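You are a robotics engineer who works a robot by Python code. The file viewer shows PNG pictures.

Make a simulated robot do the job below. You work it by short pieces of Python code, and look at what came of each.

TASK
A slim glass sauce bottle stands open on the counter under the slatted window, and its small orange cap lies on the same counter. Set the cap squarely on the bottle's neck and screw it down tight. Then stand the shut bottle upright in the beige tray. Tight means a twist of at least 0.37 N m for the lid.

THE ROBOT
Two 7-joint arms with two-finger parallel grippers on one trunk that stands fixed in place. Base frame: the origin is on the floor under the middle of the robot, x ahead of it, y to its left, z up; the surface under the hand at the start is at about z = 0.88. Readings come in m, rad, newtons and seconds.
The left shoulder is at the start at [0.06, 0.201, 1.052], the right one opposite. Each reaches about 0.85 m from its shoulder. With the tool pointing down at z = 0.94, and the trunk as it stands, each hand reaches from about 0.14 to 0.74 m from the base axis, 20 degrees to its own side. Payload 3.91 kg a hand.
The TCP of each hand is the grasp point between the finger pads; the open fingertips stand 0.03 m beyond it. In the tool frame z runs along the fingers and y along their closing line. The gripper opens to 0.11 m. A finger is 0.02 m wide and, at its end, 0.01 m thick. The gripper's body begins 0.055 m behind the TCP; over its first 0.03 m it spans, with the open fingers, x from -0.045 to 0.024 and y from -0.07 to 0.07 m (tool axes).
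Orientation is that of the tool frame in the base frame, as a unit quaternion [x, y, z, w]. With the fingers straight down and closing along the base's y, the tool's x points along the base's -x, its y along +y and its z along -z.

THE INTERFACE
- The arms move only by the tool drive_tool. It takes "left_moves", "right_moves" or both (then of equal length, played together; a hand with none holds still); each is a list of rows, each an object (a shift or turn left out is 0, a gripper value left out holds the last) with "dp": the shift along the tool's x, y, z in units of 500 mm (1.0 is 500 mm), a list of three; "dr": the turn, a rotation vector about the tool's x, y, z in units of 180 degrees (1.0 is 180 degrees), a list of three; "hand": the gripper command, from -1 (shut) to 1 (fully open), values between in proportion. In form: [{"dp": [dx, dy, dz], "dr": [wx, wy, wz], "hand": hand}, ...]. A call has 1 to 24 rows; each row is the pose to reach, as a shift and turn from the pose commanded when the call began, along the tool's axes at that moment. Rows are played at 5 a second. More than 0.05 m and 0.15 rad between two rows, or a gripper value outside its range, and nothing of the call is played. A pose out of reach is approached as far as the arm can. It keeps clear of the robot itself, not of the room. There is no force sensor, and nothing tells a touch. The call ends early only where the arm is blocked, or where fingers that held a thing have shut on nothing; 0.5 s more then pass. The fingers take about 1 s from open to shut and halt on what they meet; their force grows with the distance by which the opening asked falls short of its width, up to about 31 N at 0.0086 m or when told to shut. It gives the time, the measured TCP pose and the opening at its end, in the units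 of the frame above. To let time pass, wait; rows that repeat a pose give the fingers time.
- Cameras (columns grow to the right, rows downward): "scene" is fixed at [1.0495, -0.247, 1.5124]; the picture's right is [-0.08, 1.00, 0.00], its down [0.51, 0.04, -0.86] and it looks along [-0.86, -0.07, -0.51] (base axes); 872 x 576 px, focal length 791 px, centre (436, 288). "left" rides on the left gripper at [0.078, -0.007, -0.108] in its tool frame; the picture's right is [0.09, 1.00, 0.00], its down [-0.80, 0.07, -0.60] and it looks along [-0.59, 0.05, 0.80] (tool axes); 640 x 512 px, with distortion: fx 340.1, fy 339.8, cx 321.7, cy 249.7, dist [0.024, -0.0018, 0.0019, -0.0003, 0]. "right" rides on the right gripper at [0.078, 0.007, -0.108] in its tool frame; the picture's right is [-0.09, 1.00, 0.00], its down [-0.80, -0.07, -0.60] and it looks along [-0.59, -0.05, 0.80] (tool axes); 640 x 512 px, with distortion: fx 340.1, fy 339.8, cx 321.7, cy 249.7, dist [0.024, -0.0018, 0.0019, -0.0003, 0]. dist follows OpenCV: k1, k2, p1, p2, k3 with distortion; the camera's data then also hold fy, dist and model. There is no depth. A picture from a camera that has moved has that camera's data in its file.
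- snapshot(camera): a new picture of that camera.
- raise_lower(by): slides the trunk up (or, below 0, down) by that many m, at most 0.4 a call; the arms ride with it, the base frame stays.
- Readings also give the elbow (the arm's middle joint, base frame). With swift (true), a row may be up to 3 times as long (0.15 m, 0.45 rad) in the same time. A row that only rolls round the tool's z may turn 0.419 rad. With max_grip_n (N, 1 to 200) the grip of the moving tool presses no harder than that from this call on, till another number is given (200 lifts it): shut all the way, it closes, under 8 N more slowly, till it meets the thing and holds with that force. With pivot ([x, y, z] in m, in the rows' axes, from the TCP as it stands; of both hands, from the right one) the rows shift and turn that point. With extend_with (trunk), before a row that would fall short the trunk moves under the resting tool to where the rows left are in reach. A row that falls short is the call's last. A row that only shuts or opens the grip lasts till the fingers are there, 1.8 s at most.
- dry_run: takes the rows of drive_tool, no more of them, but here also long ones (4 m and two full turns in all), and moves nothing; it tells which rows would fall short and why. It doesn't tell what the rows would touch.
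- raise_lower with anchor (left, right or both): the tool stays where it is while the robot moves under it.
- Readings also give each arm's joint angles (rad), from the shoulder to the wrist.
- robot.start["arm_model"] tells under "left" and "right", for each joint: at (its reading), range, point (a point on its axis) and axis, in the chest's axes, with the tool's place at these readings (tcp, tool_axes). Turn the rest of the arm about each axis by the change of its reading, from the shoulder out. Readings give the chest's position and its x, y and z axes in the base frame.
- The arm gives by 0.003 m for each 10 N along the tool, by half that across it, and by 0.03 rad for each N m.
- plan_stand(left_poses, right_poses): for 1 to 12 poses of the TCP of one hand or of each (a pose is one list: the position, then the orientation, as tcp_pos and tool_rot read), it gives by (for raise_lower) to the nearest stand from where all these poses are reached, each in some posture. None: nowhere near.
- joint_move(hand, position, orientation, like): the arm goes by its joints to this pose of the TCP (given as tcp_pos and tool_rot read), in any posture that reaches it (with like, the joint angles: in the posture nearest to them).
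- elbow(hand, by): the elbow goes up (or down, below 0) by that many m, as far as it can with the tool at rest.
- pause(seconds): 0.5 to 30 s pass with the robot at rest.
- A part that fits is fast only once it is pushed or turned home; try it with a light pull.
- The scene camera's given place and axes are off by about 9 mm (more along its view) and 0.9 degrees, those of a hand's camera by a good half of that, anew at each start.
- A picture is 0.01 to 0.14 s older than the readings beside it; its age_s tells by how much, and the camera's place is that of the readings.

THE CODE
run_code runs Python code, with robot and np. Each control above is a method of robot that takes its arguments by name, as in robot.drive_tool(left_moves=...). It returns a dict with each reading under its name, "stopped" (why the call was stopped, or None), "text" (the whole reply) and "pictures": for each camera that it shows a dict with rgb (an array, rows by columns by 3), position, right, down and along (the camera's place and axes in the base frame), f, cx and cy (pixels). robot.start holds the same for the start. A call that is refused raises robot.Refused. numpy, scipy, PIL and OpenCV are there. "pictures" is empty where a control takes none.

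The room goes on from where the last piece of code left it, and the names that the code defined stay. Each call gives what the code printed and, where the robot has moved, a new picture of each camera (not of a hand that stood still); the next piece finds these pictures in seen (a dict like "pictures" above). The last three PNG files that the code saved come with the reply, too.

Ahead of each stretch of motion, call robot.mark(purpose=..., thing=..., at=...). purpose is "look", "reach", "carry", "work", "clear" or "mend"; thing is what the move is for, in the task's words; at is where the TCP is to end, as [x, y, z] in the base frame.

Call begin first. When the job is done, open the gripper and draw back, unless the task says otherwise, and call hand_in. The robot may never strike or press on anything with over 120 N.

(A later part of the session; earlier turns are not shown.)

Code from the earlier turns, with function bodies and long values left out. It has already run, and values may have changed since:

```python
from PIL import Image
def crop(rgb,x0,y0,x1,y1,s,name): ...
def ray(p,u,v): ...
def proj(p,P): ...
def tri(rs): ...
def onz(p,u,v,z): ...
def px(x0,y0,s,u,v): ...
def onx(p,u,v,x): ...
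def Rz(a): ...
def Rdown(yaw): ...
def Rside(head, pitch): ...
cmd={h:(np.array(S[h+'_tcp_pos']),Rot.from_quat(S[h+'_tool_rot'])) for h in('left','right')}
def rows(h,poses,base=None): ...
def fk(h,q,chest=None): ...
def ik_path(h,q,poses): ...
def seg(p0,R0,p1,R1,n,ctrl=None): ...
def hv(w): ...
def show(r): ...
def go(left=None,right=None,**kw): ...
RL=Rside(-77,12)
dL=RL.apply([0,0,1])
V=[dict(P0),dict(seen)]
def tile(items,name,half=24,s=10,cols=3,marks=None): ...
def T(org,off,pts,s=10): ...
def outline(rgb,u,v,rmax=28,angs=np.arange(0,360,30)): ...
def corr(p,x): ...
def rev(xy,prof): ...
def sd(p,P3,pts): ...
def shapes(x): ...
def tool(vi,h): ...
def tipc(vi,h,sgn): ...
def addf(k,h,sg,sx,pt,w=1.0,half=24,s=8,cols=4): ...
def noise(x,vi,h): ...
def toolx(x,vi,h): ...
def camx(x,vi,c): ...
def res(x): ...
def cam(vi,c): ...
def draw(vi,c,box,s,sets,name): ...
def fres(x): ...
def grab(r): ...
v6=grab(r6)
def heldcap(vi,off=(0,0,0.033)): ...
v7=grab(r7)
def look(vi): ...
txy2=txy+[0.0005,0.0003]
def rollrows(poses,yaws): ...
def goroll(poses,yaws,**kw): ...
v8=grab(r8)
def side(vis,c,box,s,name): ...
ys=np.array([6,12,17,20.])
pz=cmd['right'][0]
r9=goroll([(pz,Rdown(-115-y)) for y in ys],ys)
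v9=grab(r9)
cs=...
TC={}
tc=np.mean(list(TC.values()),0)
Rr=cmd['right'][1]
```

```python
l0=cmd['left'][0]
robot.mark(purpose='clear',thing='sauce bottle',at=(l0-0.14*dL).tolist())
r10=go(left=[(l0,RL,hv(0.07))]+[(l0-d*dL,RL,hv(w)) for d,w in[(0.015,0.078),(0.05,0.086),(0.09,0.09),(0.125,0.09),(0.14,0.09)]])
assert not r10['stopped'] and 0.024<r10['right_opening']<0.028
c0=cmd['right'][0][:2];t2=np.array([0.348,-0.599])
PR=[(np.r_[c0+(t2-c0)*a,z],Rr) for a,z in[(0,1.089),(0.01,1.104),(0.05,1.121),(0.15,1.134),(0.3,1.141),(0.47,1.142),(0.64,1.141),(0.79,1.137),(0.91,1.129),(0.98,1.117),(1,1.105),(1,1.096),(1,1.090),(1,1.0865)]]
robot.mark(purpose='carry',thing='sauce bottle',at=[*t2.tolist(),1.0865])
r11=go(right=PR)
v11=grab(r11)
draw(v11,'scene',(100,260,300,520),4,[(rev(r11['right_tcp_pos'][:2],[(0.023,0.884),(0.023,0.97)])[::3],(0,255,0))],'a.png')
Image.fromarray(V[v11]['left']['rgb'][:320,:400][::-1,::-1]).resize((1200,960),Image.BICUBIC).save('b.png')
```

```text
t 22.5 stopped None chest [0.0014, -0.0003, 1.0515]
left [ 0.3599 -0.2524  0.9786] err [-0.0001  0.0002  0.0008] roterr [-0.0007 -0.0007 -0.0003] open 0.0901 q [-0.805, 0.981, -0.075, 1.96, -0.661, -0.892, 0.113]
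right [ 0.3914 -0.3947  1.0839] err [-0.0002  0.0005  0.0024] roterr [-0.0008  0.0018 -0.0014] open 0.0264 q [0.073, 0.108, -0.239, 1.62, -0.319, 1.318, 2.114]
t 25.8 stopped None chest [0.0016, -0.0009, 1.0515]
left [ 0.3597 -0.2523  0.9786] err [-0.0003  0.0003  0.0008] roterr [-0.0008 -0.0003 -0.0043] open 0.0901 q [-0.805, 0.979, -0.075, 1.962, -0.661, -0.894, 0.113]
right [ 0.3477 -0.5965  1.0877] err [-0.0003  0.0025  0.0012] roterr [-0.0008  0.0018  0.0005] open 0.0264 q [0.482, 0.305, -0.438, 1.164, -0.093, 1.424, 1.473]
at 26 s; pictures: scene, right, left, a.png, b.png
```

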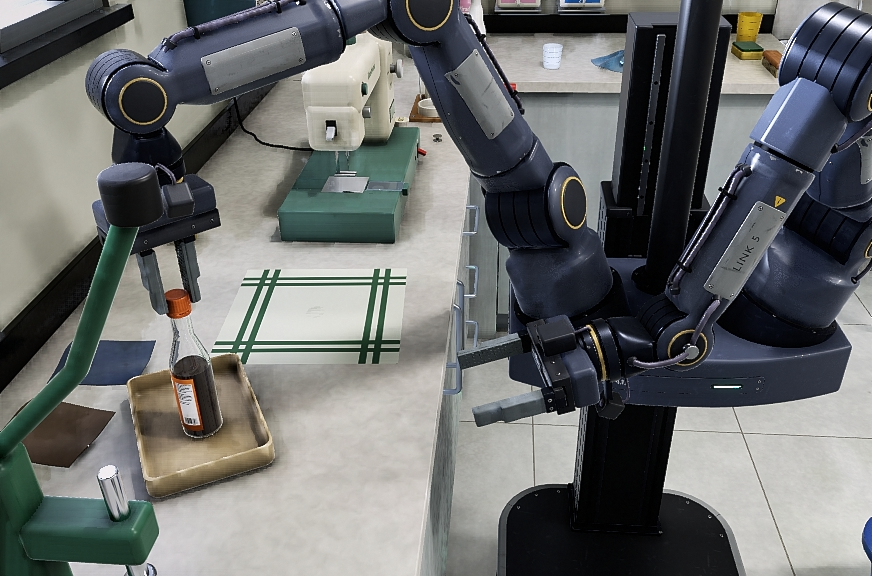

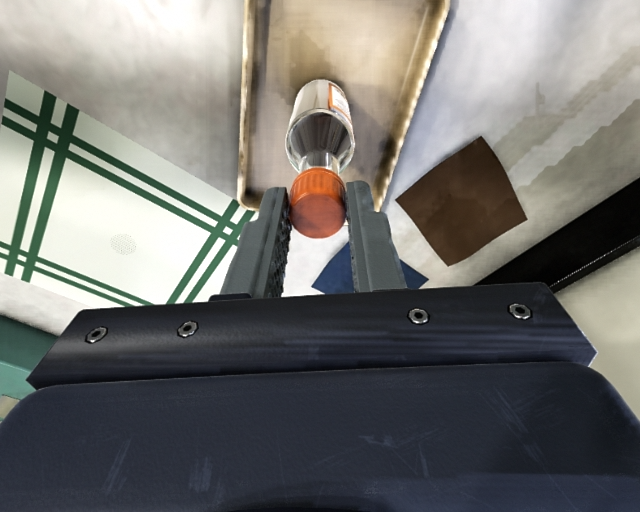

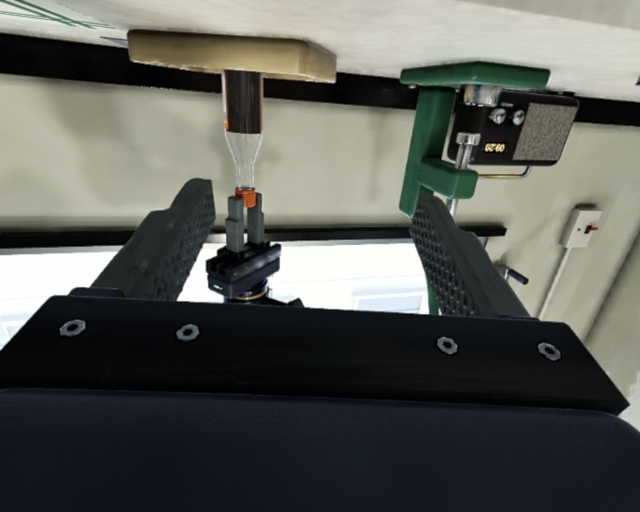

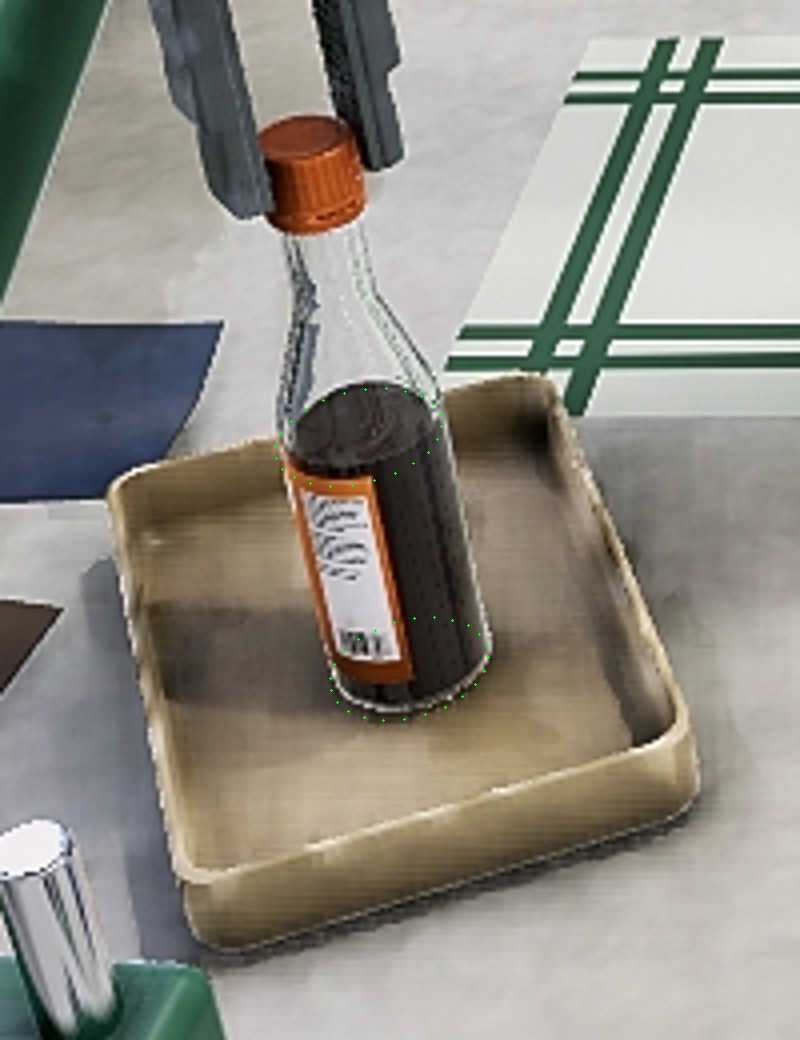

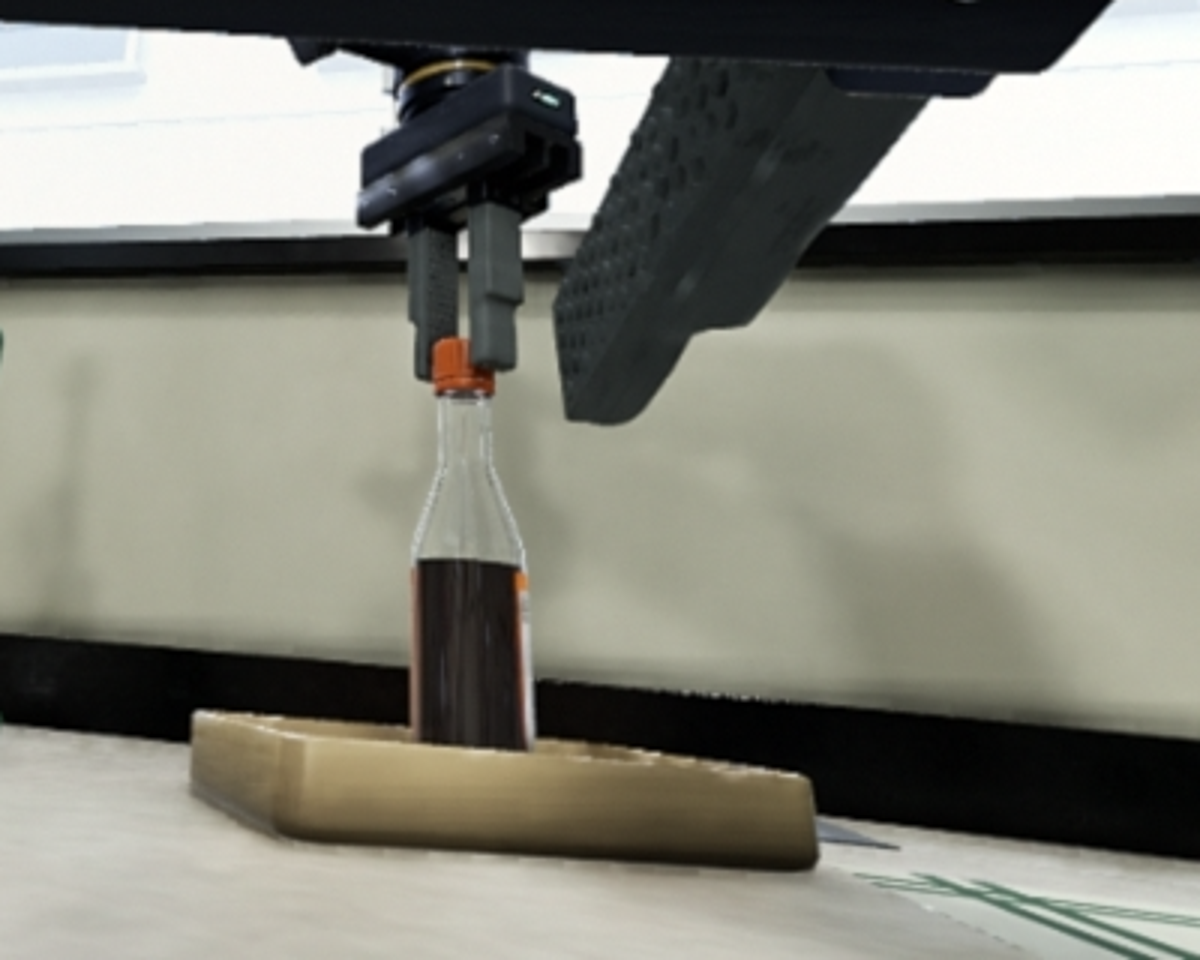

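```python
p0=cmd['right'][0]
end=p0+[0,0.03,0.12]
robot.mark(purpose='clear',thing='sauce bottle',at=end.tolist())
r12=go(right=[(p0,Rr,hv(0.05))]+[(p0+[0,y,z],Rr,hv(w)) for y,z,w in[(0,0.015,0.06),(0.002,0.045,0.07),(0.012,0.08,0.08),(0.024,0.108,0.085),(0.03,0.12,0.085)]])
v12=grab(r12)
side([v11,v12],'scene',(110,260,290,510),4,'a.png')
side([v11,v12],'left',(190,20,300,230),5,'b.png')
```

```text
t 27.9 stopped None chest [0.0016, -0.0007, 1.0515]
left [ 0.3597 -0.2524  0.9785] err [-0.0003  0.0002  0.0007] roterr [-0.0008 -0.0003 -0.0043] open 0.0901 q [-0.805, 0.981, -0.075, 1.96, -0.661, -0.894, 0.113]
right [ 0.3499 -0.5664  1.2075] err [0.0019 0.0026 0.001 ] roterr [ 0.0034 -0.0029 -0.0032] open 0.0843 q [0.372, 0.248, -0.422, 0.885, -0.147, 1.777, 1.539]
at 28 s; pictures: scene, right, a.png, b.png
```

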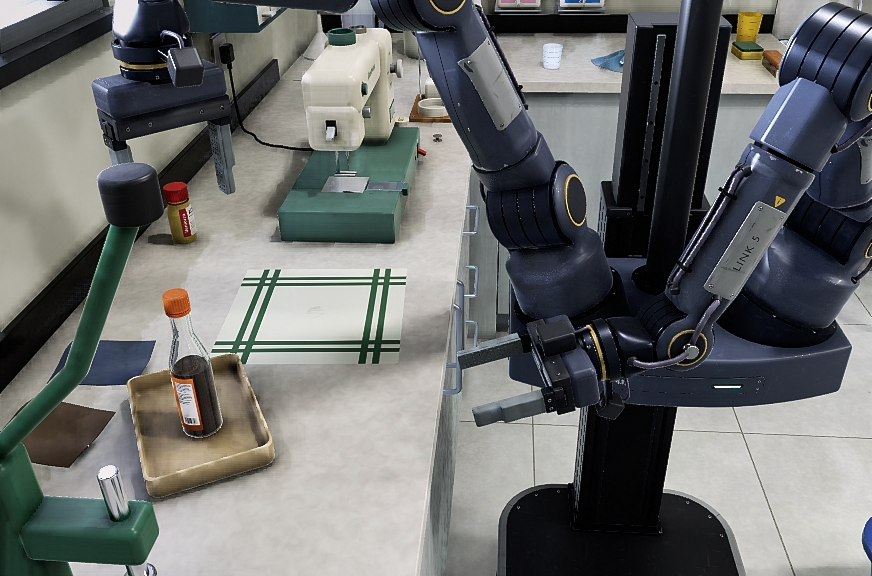

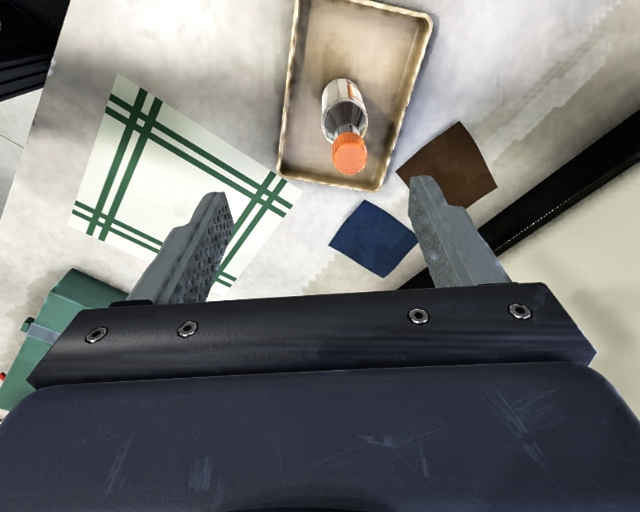

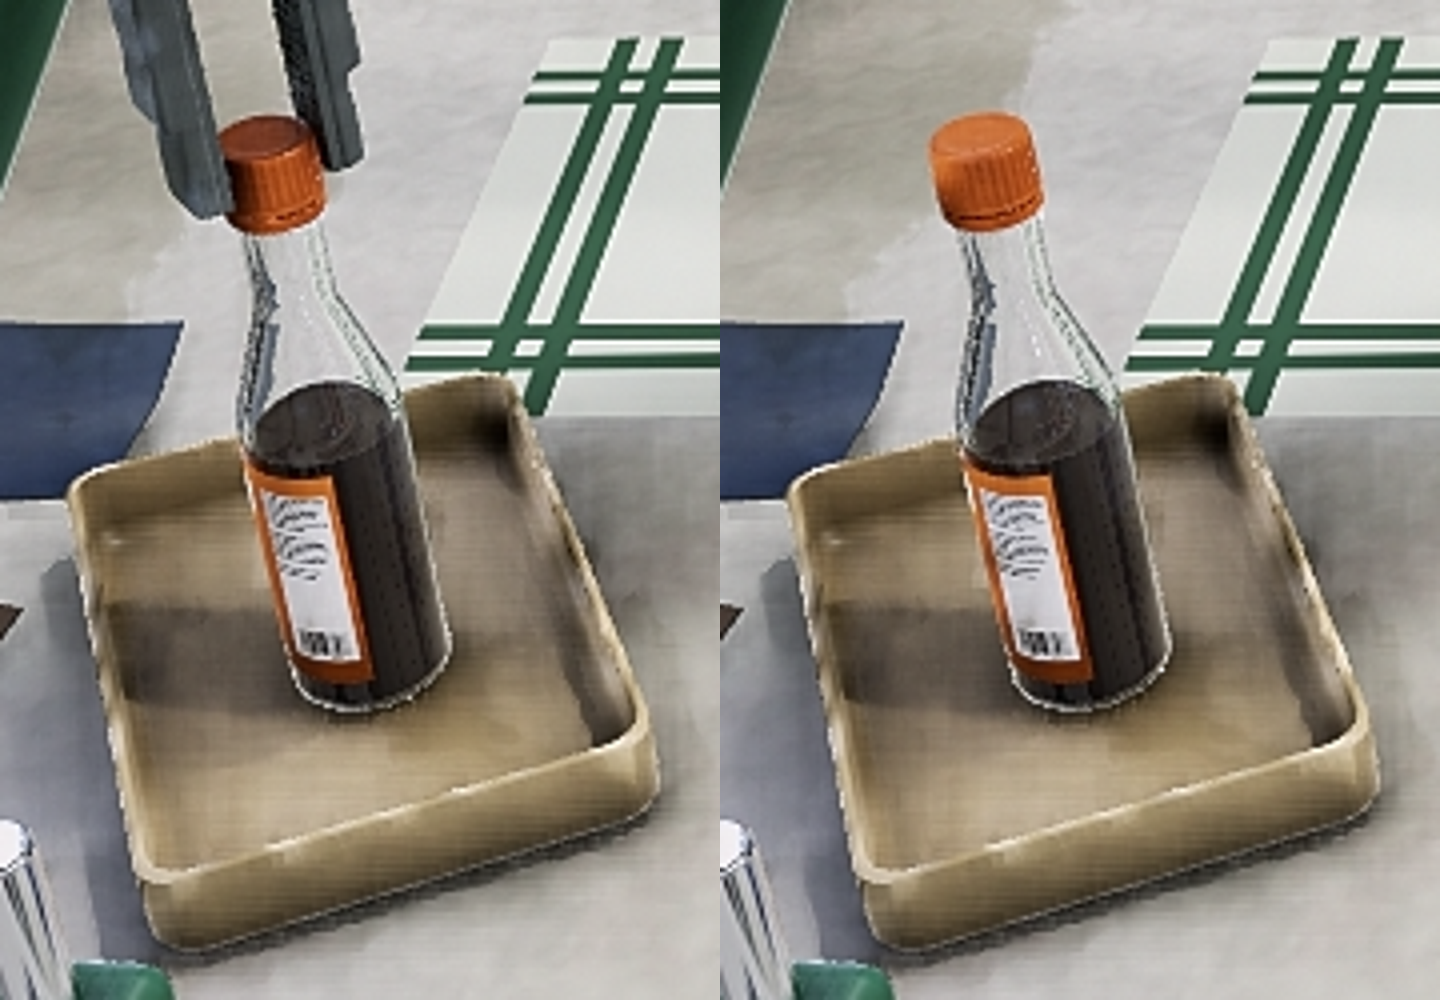

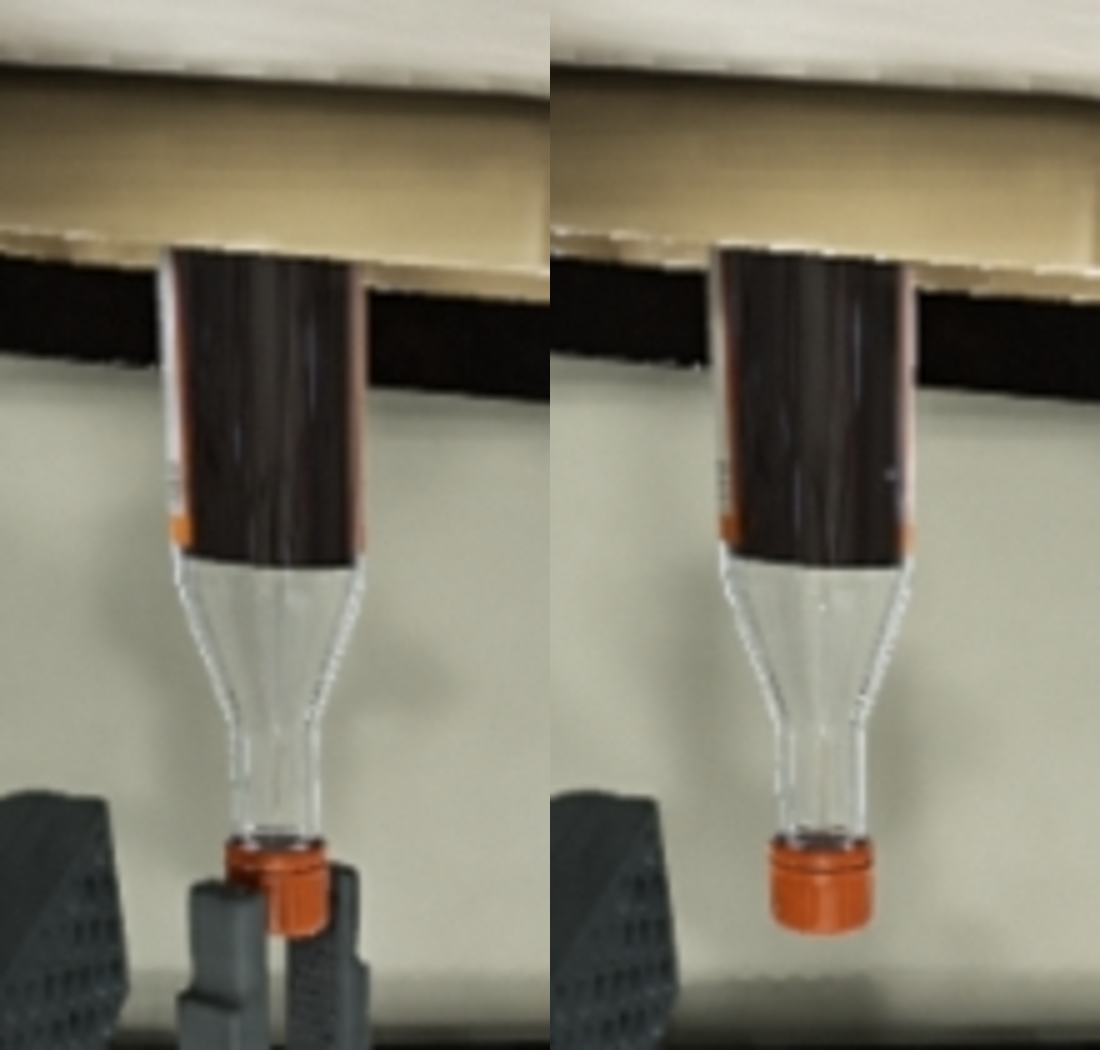

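Request:
hand_in()

```text
Handed in.
```

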